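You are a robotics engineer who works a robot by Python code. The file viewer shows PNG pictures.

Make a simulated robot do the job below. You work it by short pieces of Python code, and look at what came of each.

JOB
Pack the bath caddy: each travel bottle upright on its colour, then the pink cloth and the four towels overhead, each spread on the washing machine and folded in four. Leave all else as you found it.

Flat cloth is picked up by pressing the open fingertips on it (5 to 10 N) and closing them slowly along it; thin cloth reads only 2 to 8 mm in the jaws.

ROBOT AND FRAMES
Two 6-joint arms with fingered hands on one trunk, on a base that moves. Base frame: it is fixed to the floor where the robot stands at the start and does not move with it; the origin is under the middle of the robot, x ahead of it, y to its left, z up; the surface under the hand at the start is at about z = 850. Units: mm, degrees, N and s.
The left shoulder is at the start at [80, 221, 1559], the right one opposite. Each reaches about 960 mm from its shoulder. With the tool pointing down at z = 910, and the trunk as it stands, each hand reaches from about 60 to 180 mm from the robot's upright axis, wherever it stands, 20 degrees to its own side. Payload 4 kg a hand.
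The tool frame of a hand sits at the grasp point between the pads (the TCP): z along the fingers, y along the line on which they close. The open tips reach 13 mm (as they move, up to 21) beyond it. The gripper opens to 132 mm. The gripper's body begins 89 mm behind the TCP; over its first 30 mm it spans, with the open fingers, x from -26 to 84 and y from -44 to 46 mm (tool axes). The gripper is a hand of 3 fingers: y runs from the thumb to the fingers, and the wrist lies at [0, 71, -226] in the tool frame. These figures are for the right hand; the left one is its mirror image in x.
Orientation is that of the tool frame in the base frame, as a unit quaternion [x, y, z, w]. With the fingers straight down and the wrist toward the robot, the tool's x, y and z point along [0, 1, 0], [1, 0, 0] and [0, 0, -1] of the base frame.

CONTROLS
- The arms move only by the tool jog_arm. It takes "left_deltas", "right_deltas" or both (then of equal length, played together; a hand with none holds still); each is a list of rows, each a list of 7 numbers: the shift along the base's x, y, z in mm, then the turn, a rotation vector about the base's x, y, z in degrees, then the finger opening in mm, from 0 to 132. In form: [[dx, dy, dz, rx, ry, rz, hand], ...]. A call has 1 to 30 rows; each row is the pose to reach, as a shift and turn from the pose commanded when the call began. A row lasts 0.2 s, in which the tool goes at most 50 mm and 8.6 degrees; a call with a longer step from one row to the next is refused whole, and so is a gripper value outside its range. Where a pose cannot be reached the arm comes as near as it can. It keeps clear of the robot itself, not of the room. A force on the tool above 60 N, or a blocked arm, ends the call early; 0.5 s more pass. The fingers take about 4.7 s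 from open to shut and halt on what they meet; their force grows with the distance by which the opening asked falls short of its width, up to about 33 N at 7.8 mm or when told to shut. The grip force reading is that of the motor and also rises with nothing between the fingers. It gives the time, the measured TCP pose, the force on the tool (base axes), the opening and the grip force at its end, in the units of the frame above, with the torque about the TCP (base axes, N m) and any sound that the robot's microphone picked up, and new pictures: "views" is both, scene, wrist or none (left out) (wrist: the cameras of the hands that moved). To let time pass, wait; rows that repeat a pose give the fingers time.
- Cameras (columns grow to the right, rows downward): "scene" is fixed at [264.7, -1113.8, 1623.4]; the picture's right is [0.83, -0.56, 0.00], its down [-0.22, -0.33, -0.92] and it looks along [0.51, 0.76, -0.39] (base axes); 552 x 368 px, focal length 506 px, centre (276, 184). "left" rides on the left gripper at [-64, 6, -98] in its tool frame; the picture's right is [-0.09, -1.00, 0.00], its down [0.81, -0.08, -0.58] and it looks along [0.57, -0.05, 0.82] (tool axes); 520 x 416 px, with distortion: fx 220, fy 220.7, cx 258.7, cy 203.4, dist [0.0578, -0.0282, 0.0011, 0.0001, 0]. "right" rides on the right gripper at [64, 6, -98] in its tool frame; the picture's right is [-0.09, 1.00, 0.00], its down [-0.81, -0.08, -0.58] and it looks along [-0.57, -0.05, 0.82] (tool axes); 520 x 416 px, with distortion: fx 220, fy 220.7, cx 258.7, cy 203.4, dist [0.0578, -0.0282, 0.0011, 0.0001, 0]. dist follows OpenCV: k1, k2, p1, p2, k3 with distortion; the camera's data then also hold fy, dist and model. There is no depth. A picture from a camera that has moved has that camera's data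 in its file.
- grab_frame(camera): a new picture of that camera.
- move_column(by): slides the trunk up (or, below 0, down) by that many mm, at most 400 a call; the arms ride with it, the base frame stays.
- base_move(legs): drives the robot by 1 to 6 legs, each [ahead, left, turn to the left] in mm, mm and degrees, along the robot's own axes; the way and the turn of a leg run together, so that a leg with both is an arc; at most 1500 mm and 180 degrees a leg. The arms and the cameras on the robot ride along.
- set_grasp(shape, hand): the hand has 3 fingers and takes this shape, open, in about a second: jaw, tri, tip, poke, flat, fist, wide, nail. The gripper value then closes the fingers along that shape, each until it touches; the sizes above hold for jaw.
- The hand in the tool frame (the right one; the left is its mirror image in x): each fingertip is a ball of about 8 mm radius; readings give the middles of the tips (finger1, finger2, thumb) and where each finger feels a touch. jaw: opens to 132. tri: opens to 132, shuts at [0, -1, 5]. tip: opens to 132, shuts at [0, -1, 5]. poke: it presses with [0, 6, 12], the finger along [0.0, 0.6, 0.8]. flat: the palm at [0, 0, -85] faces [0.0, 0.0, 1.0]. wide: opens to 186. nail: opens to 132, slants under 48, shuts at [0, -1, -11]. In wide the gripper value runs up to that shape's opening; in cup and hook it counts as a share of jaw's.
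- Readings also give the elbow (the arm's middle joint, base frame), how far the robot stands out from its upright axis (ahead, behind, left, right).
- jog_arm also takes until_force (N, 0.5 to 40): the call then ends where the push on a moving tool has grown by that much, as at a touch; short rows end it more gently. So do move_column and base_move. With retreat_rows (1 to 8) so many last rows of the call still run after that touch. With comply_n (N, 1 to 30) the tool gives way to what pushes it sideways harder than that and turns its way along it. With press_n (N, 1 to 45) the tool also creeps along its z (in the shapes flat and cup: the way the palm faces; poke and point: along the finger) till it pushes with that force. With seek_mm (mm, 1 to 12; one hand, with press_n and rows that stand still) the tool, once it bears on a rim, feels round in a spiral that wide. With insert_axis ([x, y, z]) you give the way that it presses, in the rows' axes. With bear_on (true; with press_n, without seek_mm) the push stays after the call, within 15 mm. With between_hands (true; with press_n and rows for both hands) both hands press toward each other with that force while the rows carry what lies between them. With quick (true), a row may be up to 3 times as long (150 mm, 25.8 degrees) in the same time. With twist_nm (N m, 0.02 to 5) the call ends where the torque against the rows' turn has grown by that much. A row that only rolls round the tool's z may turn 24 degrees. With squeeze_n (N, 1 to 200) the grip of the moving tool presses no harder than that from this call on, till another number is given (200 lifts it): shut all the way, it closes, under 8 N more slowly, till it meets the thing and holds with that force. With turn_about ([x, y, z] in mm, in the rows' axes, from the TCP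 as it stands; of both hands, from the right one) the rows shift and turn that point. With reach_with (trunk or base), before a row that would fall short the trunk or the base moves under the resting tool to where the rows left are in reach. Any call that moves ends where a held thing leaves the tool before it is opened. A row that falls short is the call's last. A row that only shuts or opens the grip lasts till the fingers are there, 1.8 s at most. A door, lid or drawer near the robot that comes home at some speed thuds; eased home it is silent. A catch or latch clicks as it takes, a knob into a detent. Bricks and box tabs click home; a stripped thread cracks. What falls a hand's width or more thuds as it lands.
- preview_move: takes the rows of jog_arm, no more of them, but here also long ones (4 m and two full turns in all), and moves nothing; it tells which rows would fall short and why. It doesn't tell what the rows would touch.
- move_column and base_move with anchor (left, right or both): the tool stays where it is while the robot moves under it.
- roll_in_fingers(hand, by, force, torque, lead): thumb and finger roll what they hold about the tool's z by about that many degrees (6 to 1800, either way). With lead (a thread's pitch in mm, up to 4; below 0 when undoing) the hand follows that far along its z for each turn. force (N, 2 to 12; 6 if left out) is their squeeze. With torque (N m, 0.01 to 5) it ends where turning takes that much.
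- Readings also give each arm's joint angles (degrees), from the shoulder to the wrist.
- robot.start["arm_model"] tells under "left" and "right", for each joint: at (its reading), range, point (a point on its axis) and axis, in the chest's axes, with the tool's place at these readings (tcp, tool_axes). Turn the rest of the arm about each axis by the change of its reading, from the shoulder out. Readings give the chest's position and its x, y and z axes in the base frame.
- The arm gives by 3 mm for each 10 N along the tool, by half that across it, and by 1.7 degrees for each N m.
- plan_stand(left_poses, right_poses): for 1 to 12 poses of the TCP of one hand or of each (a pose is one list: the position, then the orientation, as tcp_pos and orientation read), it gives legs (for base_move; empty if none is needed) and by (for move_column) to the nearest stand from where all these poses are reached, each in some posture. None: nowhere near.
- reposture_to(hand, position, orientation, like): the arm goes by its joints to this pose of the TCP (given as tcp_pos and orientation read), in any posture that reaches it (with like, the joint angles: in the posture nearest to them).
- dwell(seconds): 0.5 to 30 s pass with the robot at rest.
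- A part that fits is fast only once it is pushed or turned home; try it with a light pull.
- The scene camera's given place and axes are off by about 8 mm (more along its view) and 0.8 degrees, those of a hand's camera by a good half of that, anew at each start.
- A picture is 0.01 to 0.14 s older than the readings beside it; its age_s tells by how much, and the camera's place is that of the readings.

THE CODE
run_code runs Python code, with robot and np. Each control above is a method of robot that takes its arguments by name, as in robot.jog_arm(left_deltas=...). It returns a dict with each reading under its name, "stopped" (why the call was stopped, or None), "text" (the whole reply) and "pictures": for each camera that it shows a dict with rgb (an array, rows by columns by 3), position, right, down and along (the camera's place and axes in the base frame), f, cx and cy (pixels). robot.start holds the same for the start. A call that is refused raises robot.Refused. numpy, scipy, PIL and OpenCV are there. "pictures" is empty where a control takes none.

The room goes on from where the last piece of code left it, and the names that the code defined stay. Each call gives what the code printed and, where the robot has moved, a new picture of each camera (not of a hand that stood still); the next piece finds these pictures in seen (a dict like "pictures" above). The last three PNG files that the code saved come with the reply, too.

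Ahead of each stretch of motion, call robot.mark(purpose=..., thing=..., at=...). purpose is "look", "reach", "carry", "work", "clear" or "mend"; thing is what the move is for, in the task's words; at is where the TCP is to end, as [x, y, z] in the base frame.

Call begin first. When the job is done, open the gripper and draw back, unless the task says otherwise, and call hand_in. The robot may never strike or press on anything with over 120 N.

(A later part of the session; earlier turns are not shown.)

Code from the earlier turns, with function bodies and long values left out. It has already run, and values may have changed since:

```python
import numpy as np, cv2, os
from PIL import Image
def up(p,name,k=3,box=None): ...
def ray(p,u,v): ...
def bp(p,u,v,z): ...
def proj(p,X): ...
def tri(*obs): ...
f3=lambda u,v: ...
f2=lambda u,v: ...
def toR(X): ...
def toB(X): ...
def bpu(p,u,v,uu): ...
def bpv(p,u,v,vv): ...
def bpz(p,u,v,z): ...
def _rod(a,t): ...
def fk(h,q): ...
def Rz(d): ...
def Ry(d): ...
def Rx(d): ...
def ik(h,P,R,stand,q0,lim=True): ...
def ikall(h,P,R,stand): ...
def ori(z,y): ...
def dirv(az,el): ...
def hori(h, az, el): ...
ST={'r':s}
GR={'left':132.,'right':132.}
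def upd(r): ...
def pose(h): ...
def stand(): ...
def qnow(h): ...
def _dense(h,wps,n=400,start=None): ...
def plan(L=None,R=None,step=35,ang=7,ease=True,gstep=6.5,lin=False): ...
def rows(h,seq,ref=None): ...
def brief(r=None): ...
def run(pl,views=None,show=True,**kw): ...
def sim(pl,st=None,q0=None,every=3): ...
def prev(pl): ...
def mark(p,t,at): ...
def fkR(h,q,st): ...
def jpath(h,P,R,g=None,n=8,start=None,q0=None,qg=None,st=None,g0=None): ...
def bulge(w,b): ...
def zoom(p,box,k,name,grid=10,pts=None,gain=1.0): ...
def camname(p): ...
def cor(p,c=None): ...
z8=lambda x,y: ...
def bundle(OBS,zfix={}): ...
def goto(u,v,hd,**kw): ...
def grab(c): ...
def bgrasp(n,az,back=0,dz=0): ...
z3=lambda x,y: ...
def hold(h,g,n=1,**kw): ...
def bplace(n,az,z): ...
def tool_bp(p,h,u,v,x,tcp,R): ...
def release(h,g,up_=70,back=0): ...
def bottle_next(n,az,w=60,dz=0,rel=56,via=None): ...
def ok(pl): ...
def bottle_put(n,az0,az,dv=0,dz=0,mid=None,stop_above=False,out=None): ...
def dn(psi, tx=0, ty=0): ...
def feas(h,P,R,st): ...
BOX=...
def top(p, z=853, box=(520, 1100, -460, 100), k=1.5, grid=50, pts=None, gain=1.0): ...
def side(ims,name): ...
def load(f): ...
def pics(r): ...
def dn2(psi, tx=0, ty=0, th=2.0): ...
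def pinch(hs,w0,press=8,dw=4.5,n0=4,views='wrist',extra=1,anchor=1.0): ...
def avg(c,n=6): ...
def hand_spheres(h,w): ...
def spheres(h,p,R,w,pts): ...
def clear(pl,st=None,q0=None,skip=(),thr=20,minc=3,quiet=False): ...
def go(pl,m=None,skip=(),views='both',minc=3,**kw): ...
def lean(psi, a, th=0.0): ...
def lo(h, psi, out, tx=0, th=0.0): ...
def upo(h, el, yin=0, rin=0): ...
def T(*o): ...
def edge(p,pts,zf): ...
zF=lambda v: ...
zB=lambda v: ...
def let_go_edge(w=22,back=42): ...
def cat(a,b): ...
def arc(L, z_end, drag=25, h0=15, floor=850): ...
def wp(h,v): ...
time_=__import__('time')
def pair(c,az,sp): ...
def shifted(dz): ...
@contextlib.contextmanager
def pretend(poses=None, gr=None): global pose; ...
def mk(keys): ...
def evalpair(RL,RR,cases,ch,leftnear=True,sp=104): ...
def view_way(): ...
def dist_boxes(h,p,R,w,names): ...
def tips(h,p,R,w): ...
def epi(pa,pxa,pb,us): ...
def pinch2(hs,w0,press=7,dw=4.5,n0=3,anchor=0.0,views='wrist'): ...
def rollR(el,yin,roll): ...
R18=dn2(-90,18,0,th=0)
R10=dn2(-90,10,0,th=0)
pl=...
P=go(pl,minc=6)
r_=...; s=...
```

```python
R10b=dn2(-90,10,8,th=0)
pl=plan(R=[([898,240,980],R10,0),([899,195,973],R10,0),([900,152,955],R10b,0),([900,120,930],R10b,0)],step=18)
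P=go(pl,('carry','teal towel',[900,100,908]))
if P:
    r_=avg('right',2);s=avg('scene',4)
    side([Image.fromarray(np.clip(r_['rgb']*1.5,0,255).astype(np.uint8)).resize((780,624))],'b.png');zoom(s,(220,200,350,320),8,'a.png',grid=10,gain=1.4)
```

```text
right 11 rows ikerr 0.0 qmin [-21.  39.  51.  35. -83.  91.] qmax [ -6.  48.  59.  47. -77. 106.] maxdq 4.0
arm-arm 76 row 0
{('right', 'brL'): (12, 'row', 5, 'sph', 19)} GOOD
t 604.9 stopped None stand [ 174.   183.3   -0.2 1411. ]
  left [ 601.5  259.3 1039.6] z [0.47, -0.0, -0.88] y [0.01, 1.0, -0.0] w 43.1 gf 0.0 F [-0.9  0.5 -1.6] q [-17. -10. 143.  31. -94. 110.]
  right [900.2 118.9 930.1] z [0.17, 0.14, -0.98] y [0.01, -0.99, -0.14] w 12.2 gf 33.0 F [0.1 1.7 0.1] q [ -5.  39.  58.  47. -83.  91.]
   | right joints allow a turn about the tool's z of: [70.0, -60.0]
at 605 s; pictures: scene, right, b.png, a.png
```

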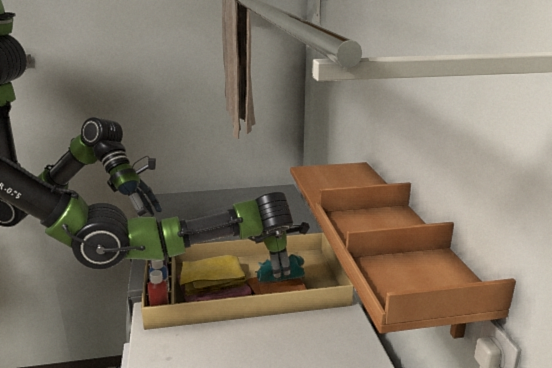

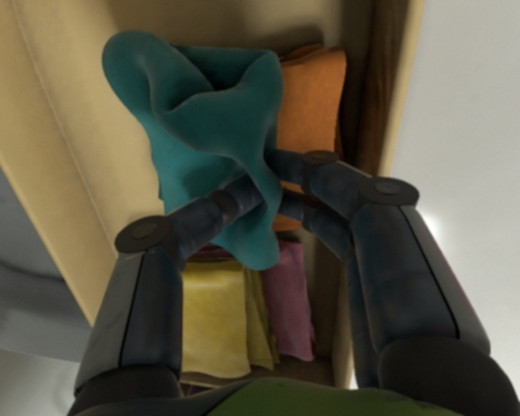

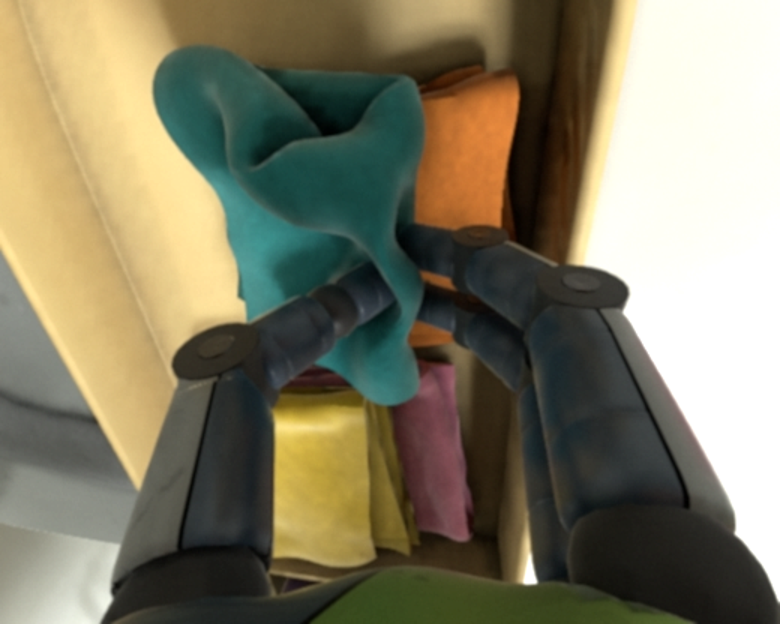

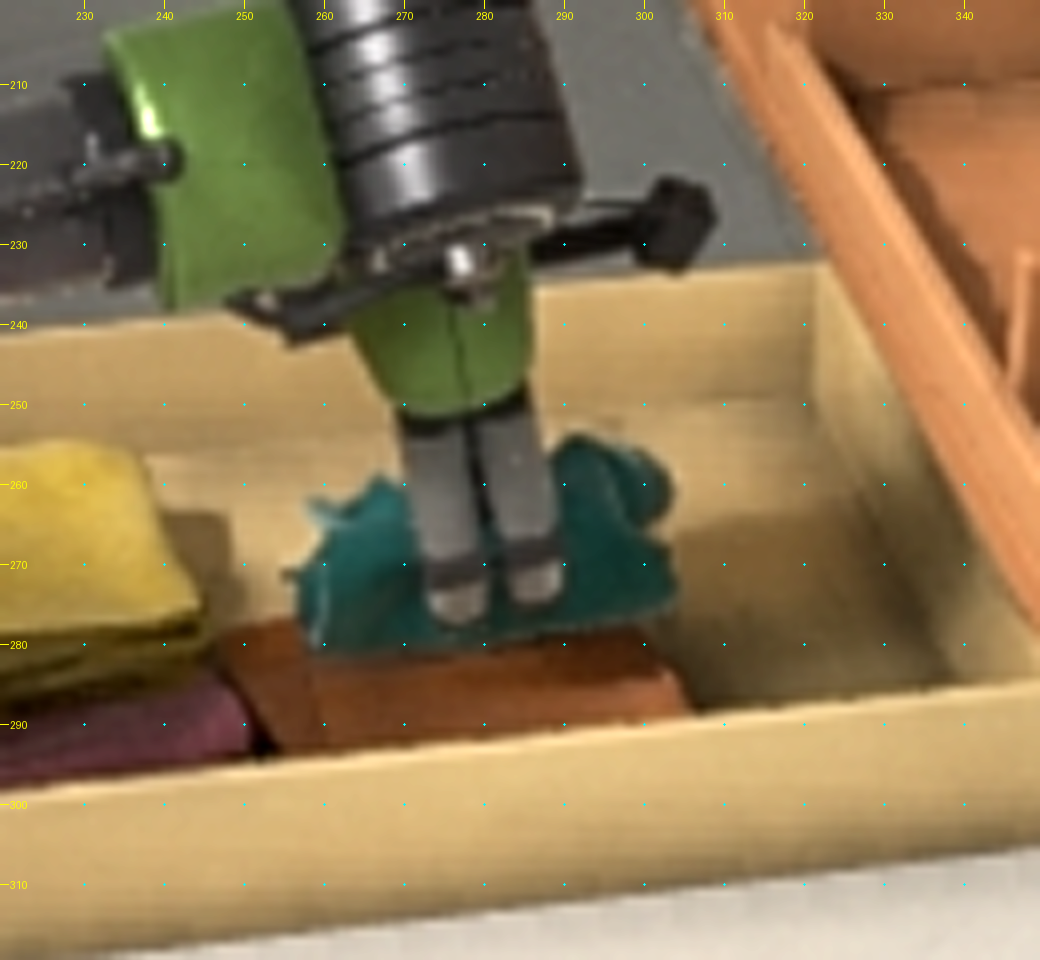

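```python
pl=plan(R=[([900,103,917],R10b,0),([900,96,908],dn2(-90,10,4,th=0),0)],step=12)
P=go(pl,skip=('orange',),views=None)
if P is not None:
    p,R=pose('right');GR['right']=12
    pl=plan(R=[(p+[0,-3,3],R,24),(p+[0,-4,16],R,34),(p+[-8,6,52],R,40),([850,140,998],dn2(-90,17,0,th=0),46)],step=24)
    P=go(pl,('clear','teal towel',[850,140,998]),skip=('orange',))
    if P:
        r_=avg('right',3);s=avg('scene',4)
        side([top(r_,box=(640,1000,40,330),k=2.4,z=900,gain=1.4)],'b.png');zoom(s,(170,220,360,330),6,'a.png',grid=10,gain=1.3)
```

```text
right 4 rows ikerr 0.0 qmin [ -5.  39.  54.  44. -83.  88.] qmax [ -4.  39.  55.  48. -82.  90.] maxdq 2.0
arm-arm 153 row 0
{('right', 'cadR'): (2, 'row', 3, 'sph', 1)} NOT CLEAR
NOT RUN
at 605 s; pictures: none, as the robot has not moved
```

```python
pl=plan(R=[([900,109,918],dn2(-90,10,4,th=0),0),([900,105,909],dn2(-90,10,0,th=0),0)],step=12)
P=go(pl,skip=('orange',),views=None)
if P is not None:
    p,R=pose('right');GR['right']=12
    pl=plan(R=[(p+[0,0,3],R,24),(p+[0,0,16],R,34),(p+[-8,8,52],R,40),([850,140,998],dn2(-90,17,0,th=0),46)],step=24)
    P=go(pl,('clear','teal towel',[850,140,998]),skip=('orange',))
    if P:
        r_=avg('right',3);s=avg('scene',4)
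        side([top(r_,box=(640,1000,40,330),k=2.4,z=900,gain=1.4)],'b.png');zoom(s,(170,220,360,330),6,'a.png',grid=10,gain=1.3)
```

```text
right 4 rows ikerr 0.0 qmin [ -7.  39.  54.  39. -83.  91.] qmax [ -5.  39.  56.  46. -81.  91.] maxdq 3.0
arm-arm 142 row 3
{('right', 'cadR'): (11, 'row', 3, 'sph', 1)} GOOD
t 606.2 stopped None stand [ 174.   183.3   -0.2 1411. ]
  left [ 601.5  259.3 1039.6] z [0.47, -0.0, -0.88] y [0.01, 1.0, -0.0] w 43.1 gf 0.0 F [-1.   0.5 -1.6] q [-17. -10. 143.  31. -94. 110.]
  right [899.5 104.9 909.2] z [0.17, 0.0, -0.98] y [0.0, -1.0, -0.0] w 12.2 gf 33.0 F [0.5 1.6 0.6] q [ -7.  39.  56.  39. -82.  92.]
   | right joints allow a turn about the tool's z of: [70.0, -50.0]
right 9 rows ikerr 0.0 qmin [-12.  29.  54.  36. -90.  91.] qmax [ -7.  39.  86.  39. -81. 103.] maxdq 8.0
arm-arm 124 row 8
{('right', 'cadR'): (7, 'row', 1, 'sph', 1)} GOOD
t 608.6 stopped None stand [ 174.   183.3   -0.2 1411. ]
  left [ 601.6  259.3 1039.5] z [0.47, -0.0, -0.88] y [0.01, 1.0, -0.0] w 43.1 gf 0.1 F [-0.8  0.3 -1.6] q [-17. -10. 143.  31. -94. 110.]
  right [850.2 139.8 997.7] z [0.29, -0.0, -0.96] y [-0.0, -1.0, 0.0] w 44.6 gf 0.1 F [ 0.6  1.6 -0.1] q [-12.  29.  87.  36. -90. 104.]
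   | right joints allow a turn about the tool's z of: [60.0, -40.0]
at 609 s; pictures: scene, right, b.png, a.png
```

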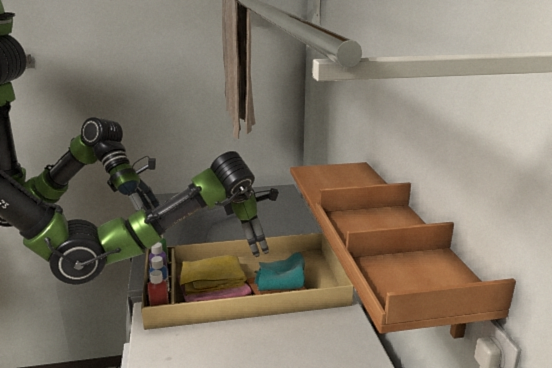

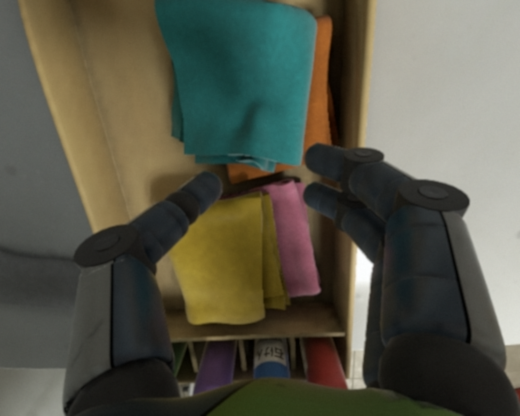

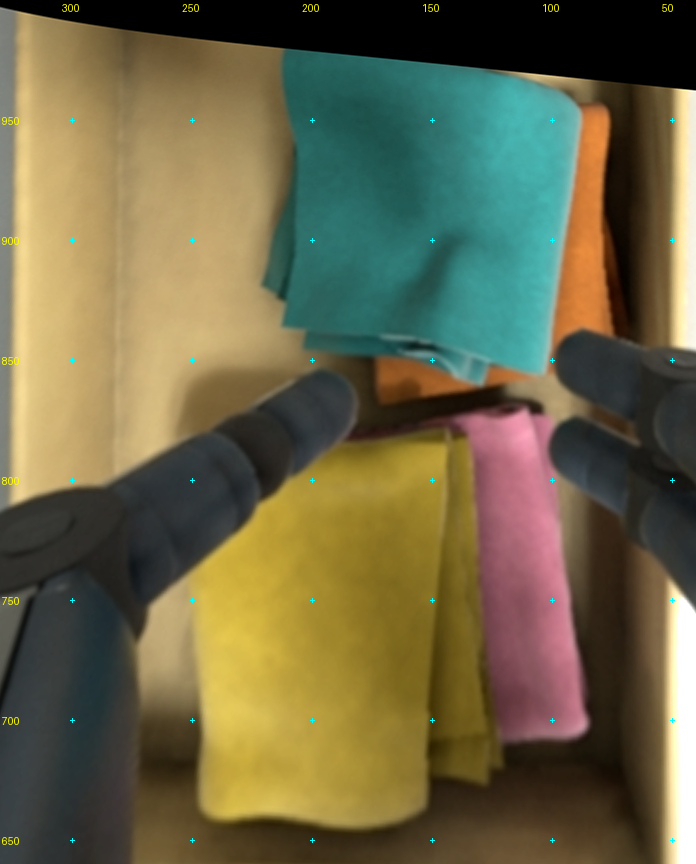

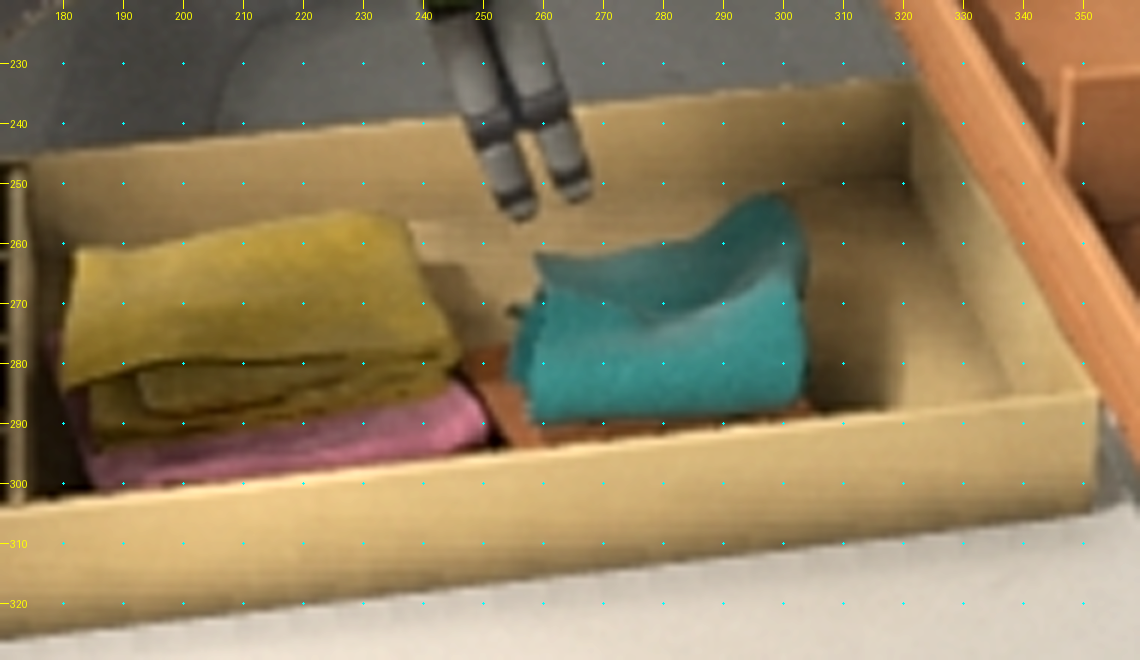

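```python
BOX['orange']=([830,63,850],[978,218,925])
l=avg('left',5)
print([x for x in ST['r']['text'].split('\n') if x.startswith(('stands out','trunk travel','robot x'))])
top(l,z=0,box=(-1300,600,-900,1400),k=0.45,grid=100,gain=1.3).save('a.png')
Image.fromarray(l['rgb']).resize((1040,832),Image.BICUBIC).save('b.png')
s=avg('scene',6);zoom(s,(200,0,280,150),6,'c.png',grid=10,gain=1.2)
```

```text
['trunk travel left (down, up): [-664.0, 176.0]', 'robot x, y, heading: [232.6, 98.7, -23.7]', 'stands out: [730.0, 290.0, 310.0, 300.0]']
at 609 s; pictures: a.png, b.png, c.png
```

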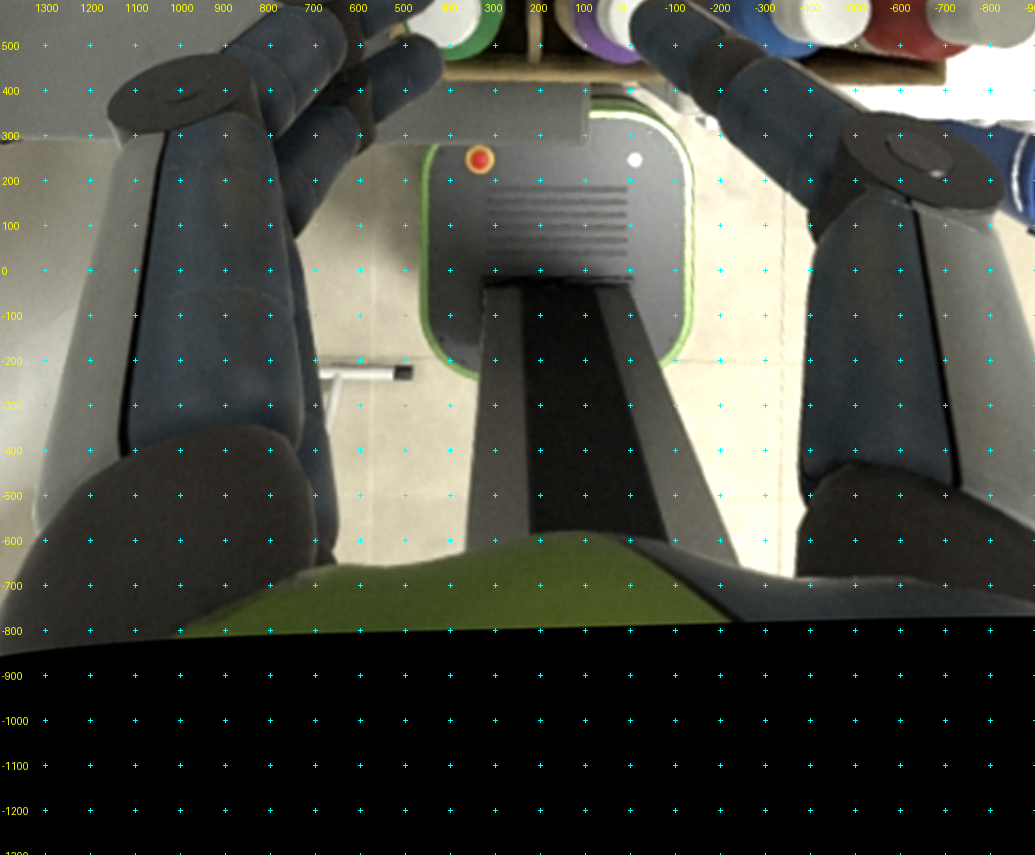

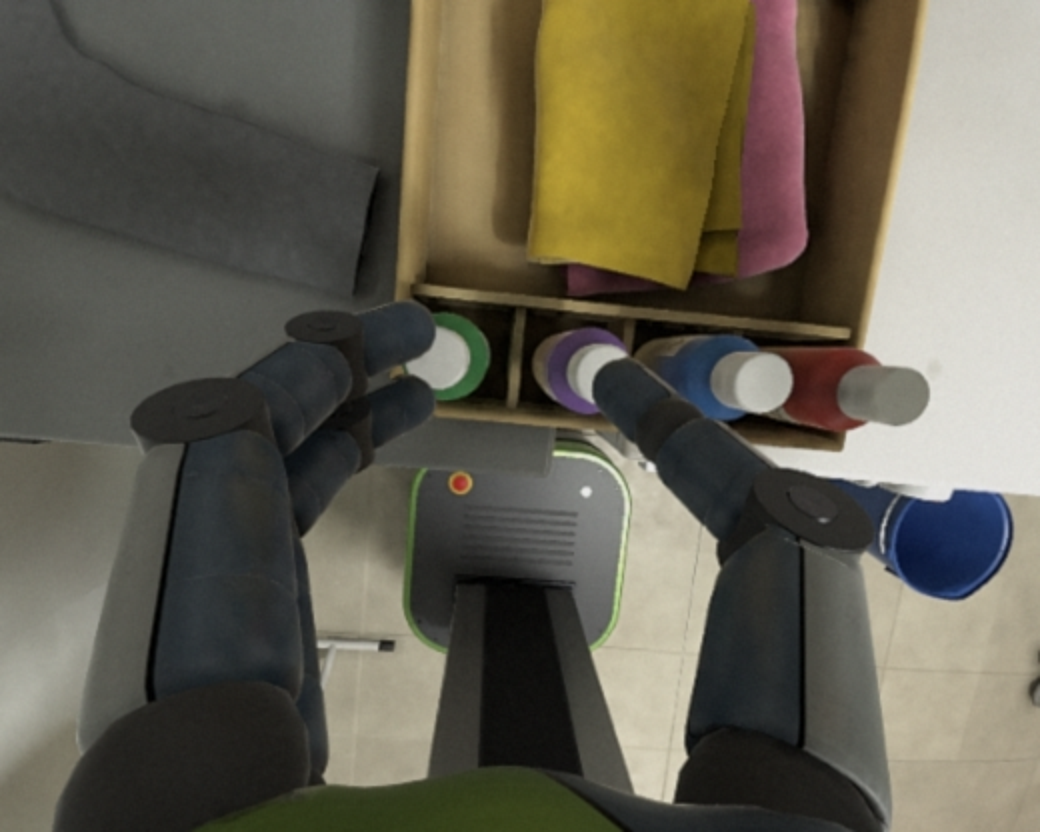

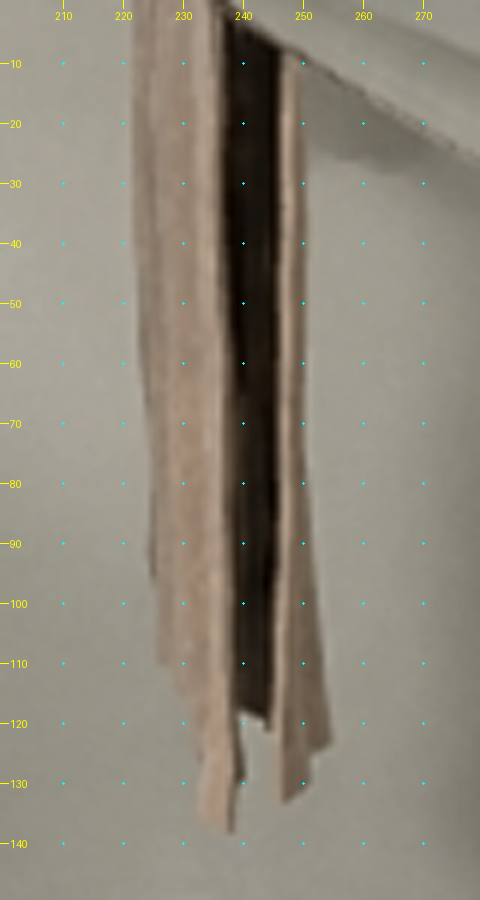

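```python
RLt=upo('left',45,10);RRt=upo('right',45,14)
Lw=[([660,400,1090],upo('left',-25,8)@Rz(50),40),([730,540,1130],upo('left',18,10)@Rz(12),34),([795,577,1175],RLt,30)]
Rw=[([800,210,1060],upo('right',-35,10)@Rz(60),40),([775,285,1120],upo('right',12,14)@Rz(18),34),([795,308,1175],RRt,30)]
pl=plan(L=Lw,R=Rw,step=36,ang=7.5)
print(upo('left',-62,0)@Rz(90)[:,1],pose('left')[1][:,1])
P=go(pl,('reach','brown towel',[826,442,1250]))
if P:
    l=avg('left',4);r_=avg('right',4);s=avg('scene',5);V3=(l,r_,s)
    side([Image.fromarray(l['rgb']).resize((780,624),Image.BICUBIC),Image.fromarray(r_['rgb']).resize((780,624),Image.BICUBIC)],'b.png');zoom(s,(180,80,290,190),8,'a.png',grid=10,gain=1.2)
```

```text
[ 0. -1.  0.] [ 0.  1. -0.]
left 35 rows ikerr 22.8 qmin [ -25.  -21.   99.  -27. -116.  -85.] qmax [ 35.   2. 146.  84. -40. 107.] maxdq 10.0
right 35 rows ikerr 0.0 qmin [-43.   3.  87. -81. -90.  34.] qmax [-12.  29. 115.  36. -31. 103.] maxdq 15.0
arm-arm 113 row 7
{} NOT CLEAR
NOT RUN
at 609 s; pictures: none, as the robot has not moved
```

```python
import inspect
print(BOX)
print(stand(), pose('left'), pose('right'))
```

```text
{'wm': ([540, -435, 0], [1092, 165, 850]), 'dry': ([532, 200, 0], [1094, 808, 852]), 'wall': ([1143, -2000, 0], [1300, 2000, 3000]), 'cadR': ([570, 51, 850], [1068, 61, 911]), 'cadL': ([570, 312, 850], [1068, 322, 911]), 'cadF': ([570, 51, 850], [640, 322, 911]), 'cadB': ([1060, 51, 850], [1068, 322, 911]), 'bottles': ([584, 69, 850], [627, 310, 978]), 'shelf': ([938, -395, 1143], [1143, 222, 1161]), 'lip': ([938, -392, 1143], [947, -28, 1182]), 'div1': ([945, -38, 1160], [1143, -29, 1211]), 'div2': ([945, -214, 1160], [1143, -206, 1211]), 'div3': ([943, -391, 1160], [1143, -383, 1212]), 'rod': ([826, -490, 1537], [853, 900, 1564]), 'brk':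 ([792, -480, 1515], [1143, -440, 1540]), 'taupe': ([820, 278, 1218], [858, 605, 1565]), 'brL': ([975, 153, 1105], [1143, 180, 1143]), 'brR': ([975, -355, 1105], [1143, -325, 1143]), 'stack': ([652, 90, 850], [828, 258, 905]), 'orange': ([830, 63, 850], [978, 218, 925])}
(np.float64(173.95164019905806), np.float64(183.26286277382403), np.float64(-0.1999999999999993), 1411.0) (array([ 601.6,  259.3, 1039.5]), array([[-0.9,  0. ,  0.5],
       [ 0. ,  1. , -0. ],
       [-0.5, -0. , -0.9]])) (array([850.2, 139.8, 997.7]), array([[ 1. , -0. ,  0.3],
       [-0. , -1. , -0. ],
       [ 0.3,  0. , -1. ]]))
at 609 s; pictures: none, as the robot has not moved
```

```python
S0=avg('scene');L0=avg('left');R0=avg('right')
Image.fromarray(S0['rgb']).resize((1104,736),Image.BICUBIC).save('s.png')
side([Image.fromarray(L0['rgb']),Image.fromarray(R0['rgb'])],'lr.png')
```

```text
at 609 s; pictures: s.png, lr.png
```

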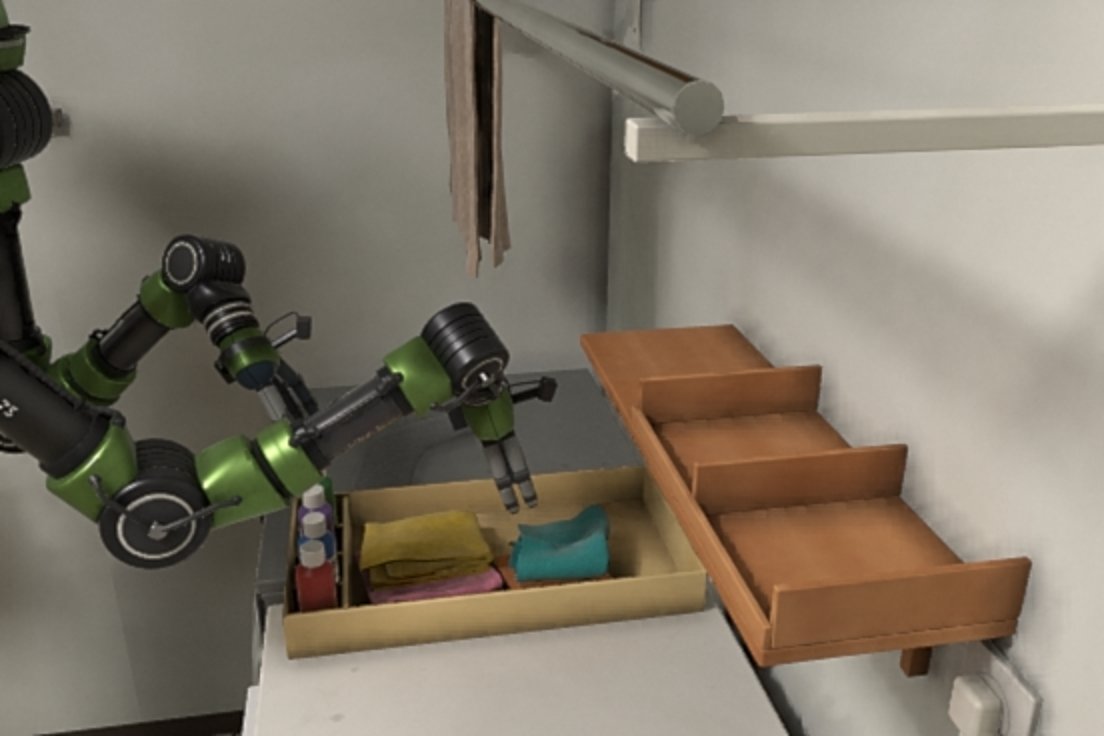

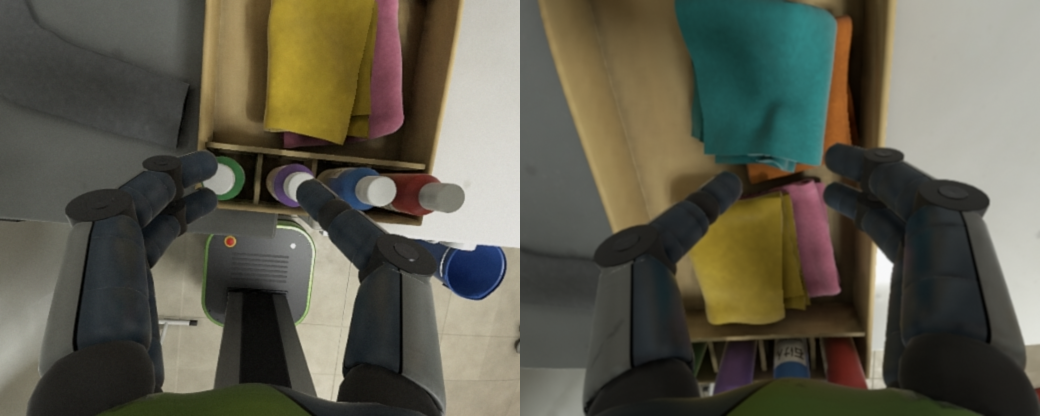

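```python
Lw=[((660,400,1090),upo('left',-25,8)@Rz(-50),38),((730,540,1130),upo('left',18,10)@Rz(-12),32),((795,577,1175),upo('left',45,10),30)]
Rw=[((800,210,1060),upo('right',-35,10)@Rz(60),40),((775,285,1120),upo('right',12,14)@Rz(18),33),((795,308,1175),upo('right',45,14),30)]
pl=plan(L=Lw,R=Rw,step=40,ang=8)
print(clear(pl),ok(pl))
for h in pl:
    print(h,[ (p.round().tolist(),np.round(R[:,2],2).tolist()) for p,R,g in pl[h][::4]])
```

```text
left 22 rows ikerr 0.0 qmin [ -15.  -14.   99.   32. -103.  -85.] qmax [ 38.   2. 146.  84. -40. 104.] maxdq 12.0
right 22 rows ikerr 0.0 qmin [-43.   3.  89. -81. -90.  34.] qmax [-13.  28. 115.  35. -31. 101.] maxdq 15.0
arm-arm 127 row 13
{} GOOD
True True
left [([606.0, 271.0, 1044.0], [0.52, 0.0, -0.86]), ([639.0, 353.0, 1074.0], [0.79, -0.04, -0.61]), ([671.0, 426.0, 1097.0], [0.95, -0.11, -0.31]), ([701.0, 497.0, 1114.0], [0.99, -0.1, 0.04]), ([738.0, 547.0, 1135.0], [0.91, -0.17, 0.37]), ([789.0, 575.0, 1171.0], [0.72, -0.17, 0.67])]
right [([845.0, 146.0, 1003.0], [0.34, -0.0, -0.94]), ([814.0, 186.0, 1039.0], [0.67, 0.07, -0.74]), ([794.0, 224.0, 1071.0], [0.88, 0.14, -0.45]), ([780.0, 261.0, 1096.0], [0.99, 0.15, -0.09]), ([776.0, 289.0, 1127.0], [0.93, 0.23, 0.28]), ([792.0, 307.0, 1170.0], [0.72, 0.24, 0.65])]
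at 609 s; pictures: scene
```

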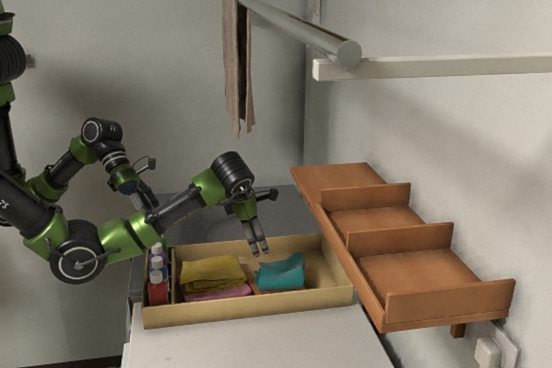

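```python
P=go(pl,('reach','brown towel',(795,442,1175)))
A_L=avg('left');A_R=avg('right');A_S=avg('scene')
zoom(A_L,(0,0,520,416),2,'l.png',grid=40);zoom(A_R,(0,0,520,416),2,'r.png',grid=40);zoom(A_S,(170,0,330,200),5,'s.png',grid=10)
```

```text
left 22 rows ikerr 0.0 qmin [ -15.  -14.   99.   32. -103.  -85.] qmax [ 38.   2. 146.  84. -40. 104.] maxdq 12.0
right 22 rows ikerr 0.0 qmin [-43.   3.  89. -81. -90.  34.] qmax [-13.  28. 115.  35. -31. 101.] maxdq 15.0
arm-arm 127 row 13
{} GOOD
t 614.3 stopped None stand [ 174.   183.3   -0.2 1411. ]
  left [ 794.7  576.9 1175.6] z [0.7, -0.17, 0.69] y [-0.7, 0.0, 0.71] w 29.8 gf 0.1 F [ 0.6 -2.1 -3.3] q [ 33.   2. 100.  83. -40. -84.]
  right [ 794.8  309.4 1175.3] z [0.69, 0.25, 0.68] y [-0.71, 0.0, 0.71] w 30.8 gf 0.1 F [0.1 5.8 0.9] q [-41.  10.  91. -80. -31.  66.]
   | left joints allow a turn about the tool's z of: [30.0, -160.0]
   | right joints allow a turn about the tool's z of: [30.0, -140.0]
at 614 s; pictures: scene, right, left, l.png, r.png, s.png
```

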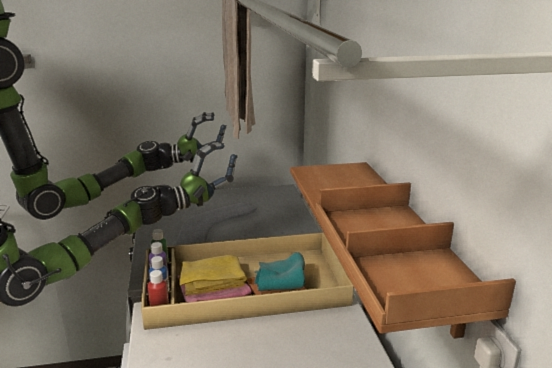

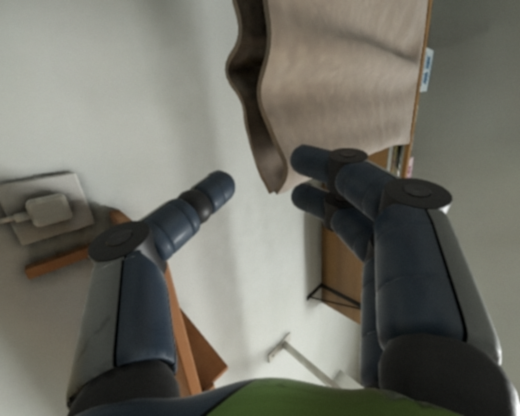

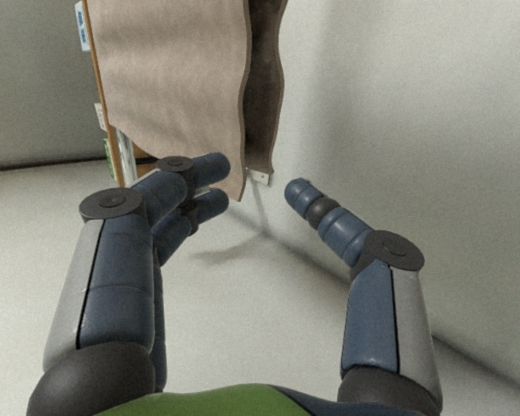

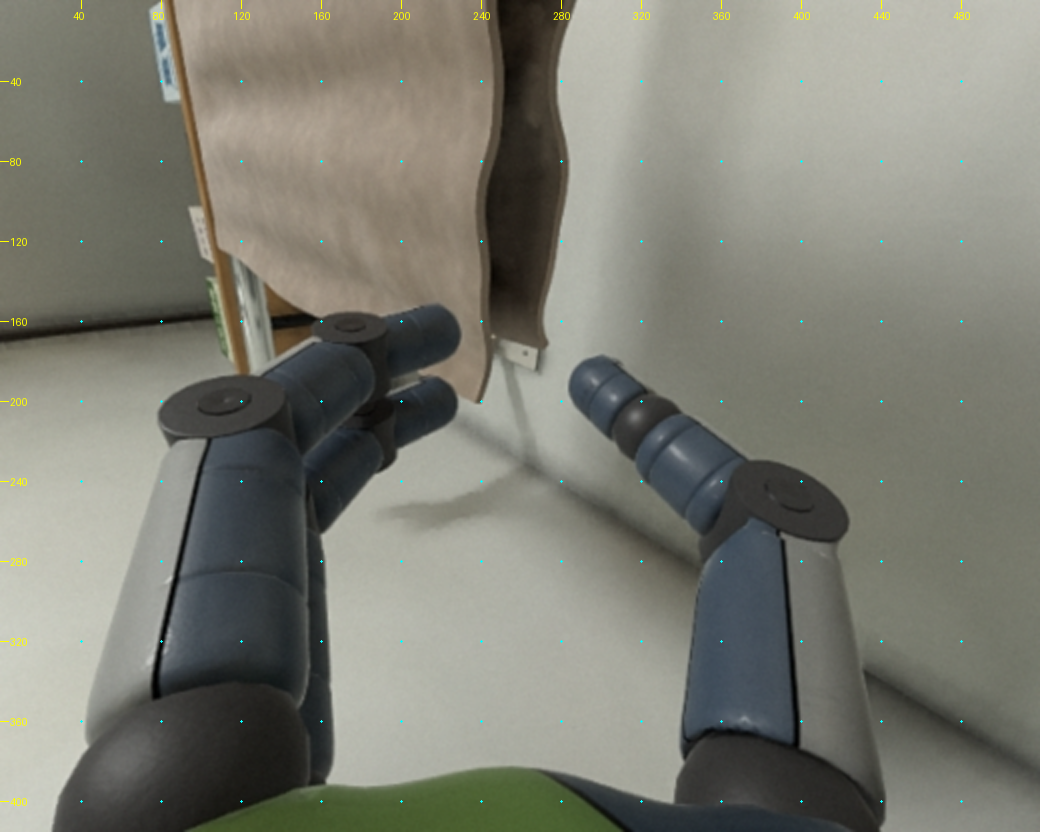

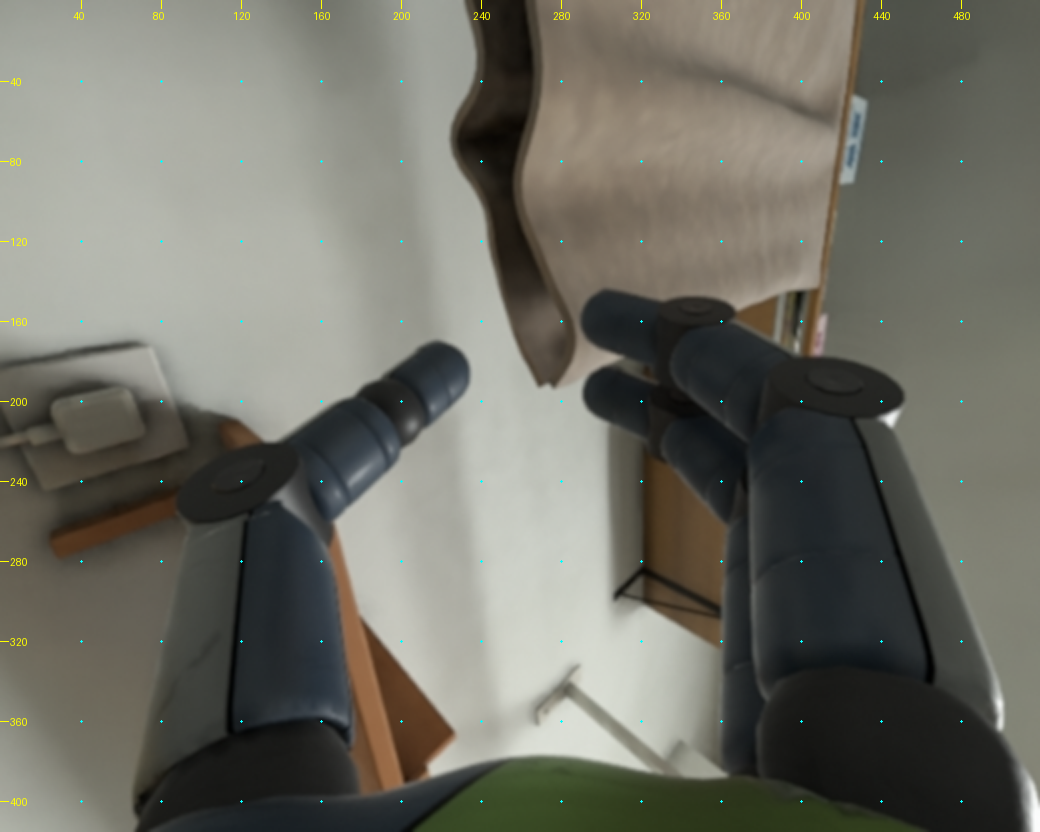

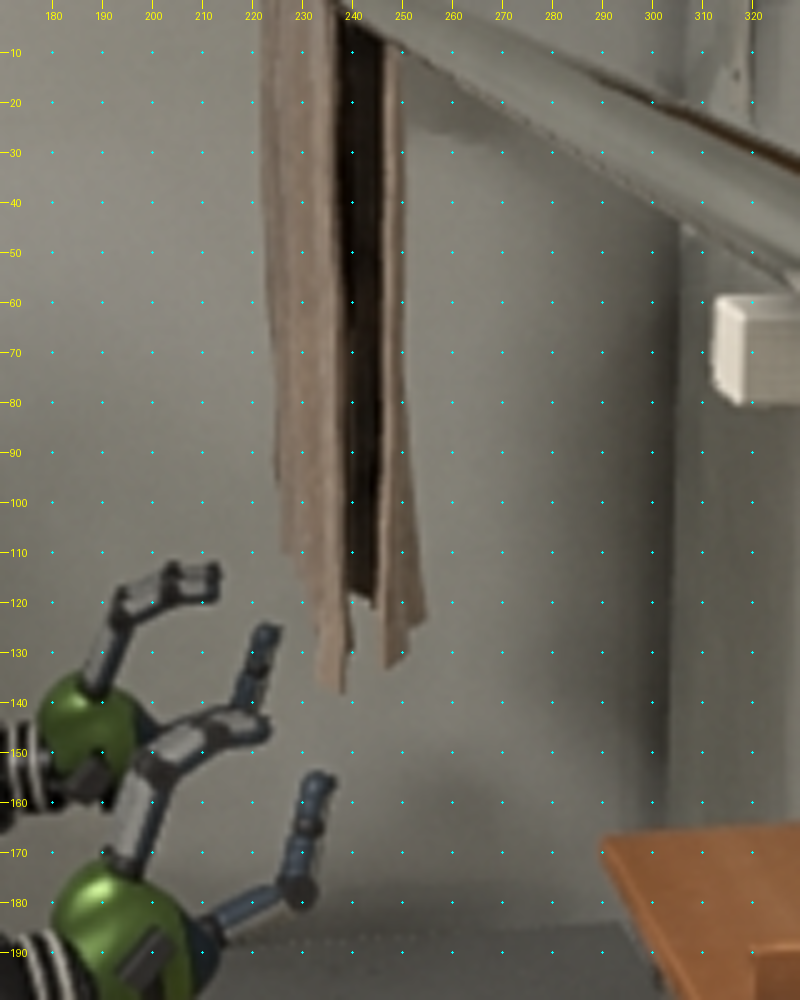

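```python
zoom(A_L,(190,0,330,220),4,'l.png',grid=10,gain=1.2);zoom(A_R,(200,0,340,220),4,'r.png',grid=10,gain=1.3);zoom(A_S,(215,90,265,145),16,'s.png',grid=5,gain=1.3)
print('R front',T((A_R,276,192),(A_S,237.7,138)),'R back',T((A_R,270,192),(A_S,247,133)))
print('L front',epi(A_L,(239,201),A_S,[810,815,820,825,830,835,840]))
print('L back',epi(A_L,(272,173),A_S,[840,845,850,855,860]))
for h,p in (('L',A_L),('R',A_R)): print(h,toR(cor(p)['position']))
```

```text
R front (array([ 825.8,  288.1, 1219.7]), [0.1, 0.1]) R back (array([ 848.2,  279.7, 1234.5]), [0.6, 0.6])
L front [(810, [220.1, 111.4], [810.0, 597.0, 1206.0]), (815, [221.5, 109.3], [815.0, 600.0, 1211.0]), (820, [223.0, 107.3], [820.0, 603.0, 1216.0]), (825, [224.4, 105.2], [825.0, 607.0, 1222.0]), (830, [225.9, 103.2], [830.0, 610.0, 1227.0]), (835, [227.3, 101.1], [835.0, 614.0, 1232.0]), (840, [228.7, 99.1], [840.0, 617.0, 1238.0])]
L back [(840, [230.5, 113.4], [840.0, 579.0, 1203.0]), (845, [232.0, 111.9], [845.0, 581.0, 1206.0]), (850, [233.5, 110.4], [850.0, 583.0, 1210.0]), (855, [235.0, 108.9], [855.0, 585.0, 1214.0]), (860, [236.6, 107.4], [860.0, 587.0, 1218.0])]
L [ 710.1  527.5 1099.8]
R [ 709.6  343.5 1097.2]
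at 614 s; pictures: l.png, r.png, s.png
```

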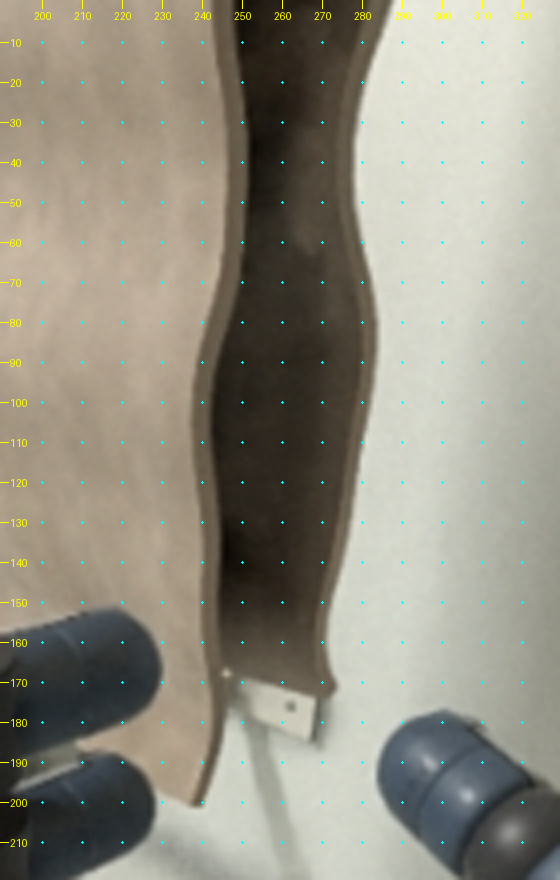

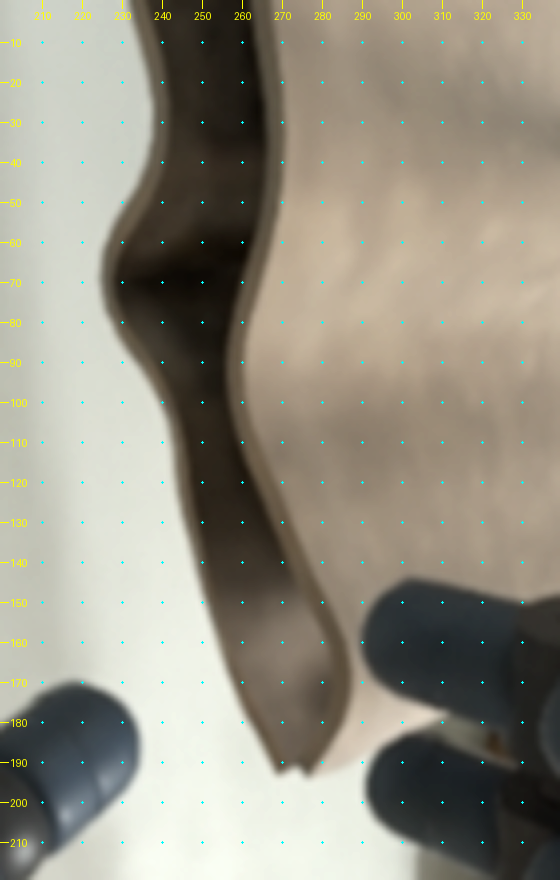

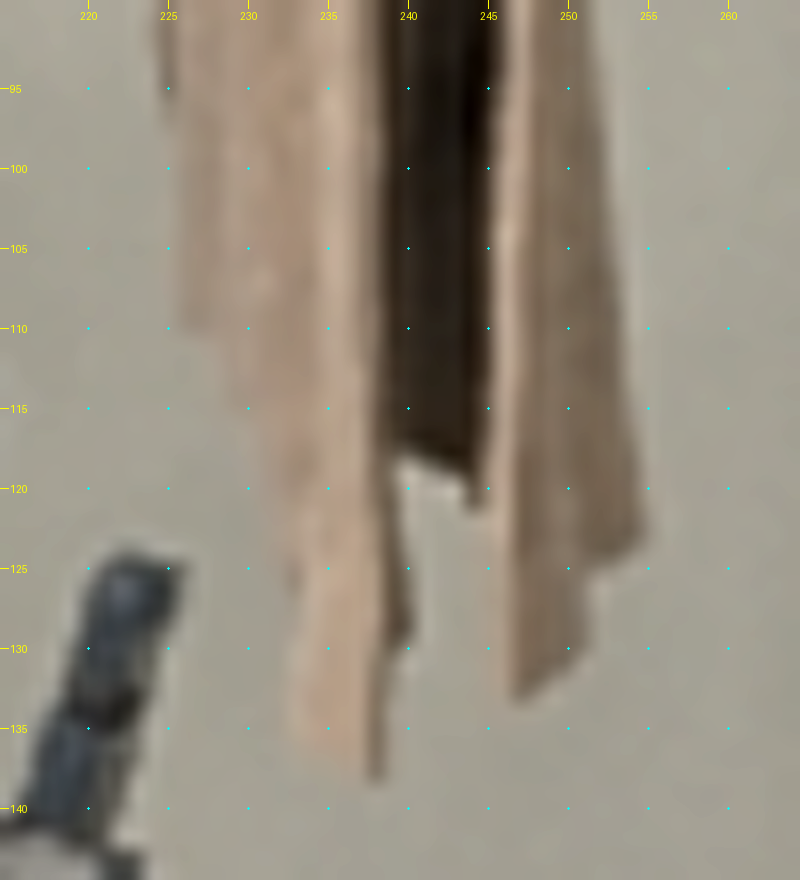

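```python
for px in [(276,192),(283,180),(286,168),(284,155),(279,145),(268,122),(258,95),(262,70),(268,35)]:
    print('R',px,bpz(cor(A_R),*px,1221))
for px in [(239,201),(243,185),(244,168),(243,150),(242,125),(240,98),(246,70),(249,35)]:
    print('L',px,bpz(cor(A_L),*px,1225))
for px in [(270,192),(258,170),(248,140),(242,105),(227,70)]:
    print('Rb',px,bpz(cor(A_R),*px,1235))
for px in [(272,172),(270,158),(274,135),(282,80)]:
    print('Lb',px,bpz(cor(A_L),*px,1235))
```

```text
R (276, 192) [ 826.9  287.6 1221. ]
R (283, 180) [ 818.8  298.7 1221. ]
R (286, 168) [ 815.3  308.3 1221. ]
R (284, 155) [ 816.7  317.7 1221. ]
R (279, 145) [ 821.1  324.7 1221. ]
R (268, 122) [ 830.8  340.8 1221. ]
R (258, 95) [ 839.3  359.5 1221. ]
R (262, 70) [ 833.4  373.9 1221. ]
R (268, 35) [ 826.   391.3 1221. ]
L (239, 201) [ 828.1  609.1 1225. ]
L (243, 185) [ 831.5  595.  1225. ]
L (244, 168) [ 831.2  580.2 1225. ]
L (243, 150) [ 828.7  565.5 1225. ]
L (242, 125) [ 826.   547.2 1225. ]
L (240, 98) [ 822.6  529.9 1225. ]
L (246, 70) [ 826.5  513.2 1225. ]
L (249, 35) [ 827.2  494.7 1225. ]
Rb (270, 192) [ 847.8  279.9 1235. ]
Rb (258, 170) [ 861.7  299.2 1235. ]
Rb (248, 140) [ 871.9  326.4 1235. ]
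Rb (242, 105) [ 875.4  356.1 1235. ]
Rb (227, 70) [ 891.   385.4 1235. ]
Lb (272, 172) [ 880.8  594.5 1235. ]
Lb (270, 158) [ 874.8  579.3 1235. ]
Lb (274, 135) [ 876.5  557.9 1235. ]
Lb (282, 80) [ 877.7  513.5 1235. ]
at 614 s; pictures: none, as the robot has not moved
```

```python
RL=pose('left')[1];RR=pose('right')[1]
RL=upo('left',45,10);RR=upo('right',45,14)
Lw=[((826,583,1208),RL,30),((830,585,1248),RL,29)]
Rw=[((813,311,1205),RR,30),((817,312,1244),RR,29)]
pl=plan(L=Lw,R=Rw,step=22)
P=go(pl,('reach','brown towel',(824,448,1246)),skip=('taupe',))
zoom(P['left'],(140,60,380,280),3,'l.png',grid=20,gain=1.2);zoom(P['right'],(140,60,380,280),3,'r.png',grid=20,gain=1.2)
```

```text
left 5 rows ikerr 0.0 qmin [ 31.   3.  98.  70. -41. -83.] qmax [ 32.   9. 103.  82. -39. -68.] maxdq 5.0
right 5 rows ikerr 0.0 qmin [-41.  11.  90. -79. -32.  48.] qmax [-40.  14.  96. -64. -30.  65.] maxdq 6.0
arm-arm 135 row 0
{} GOOD
t 615.9 stopped None stand [ 174.   183.3   -0.2 1411. ]
  left [ 829.7  584.7 1247.6] z [0.69, -0.18, 0.7] y [-0.71, 0.0, 0.7] w 28.3 gf 0.0 F [ 0.6 -2.  -2.3] q [ 31.   9. 103.  71. -42. -69.]
  right [ 817.7  311.5 1244.3] z [0.69, 0.24, 0.69] y [-0.71, -0.0, 0.71] w 29.4 gf 0.0 F [0.2 5.  0.7] q [-40.  14.  96. -64. -32.  47.]
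   | left joints allow a turn about the tool's z of: [50.0, -160.0]
   | right joints allow a turn about the tool's z of: [30.0, -140.0]
at 616 s; pictures: scene, right, left, l.png, r.png
```

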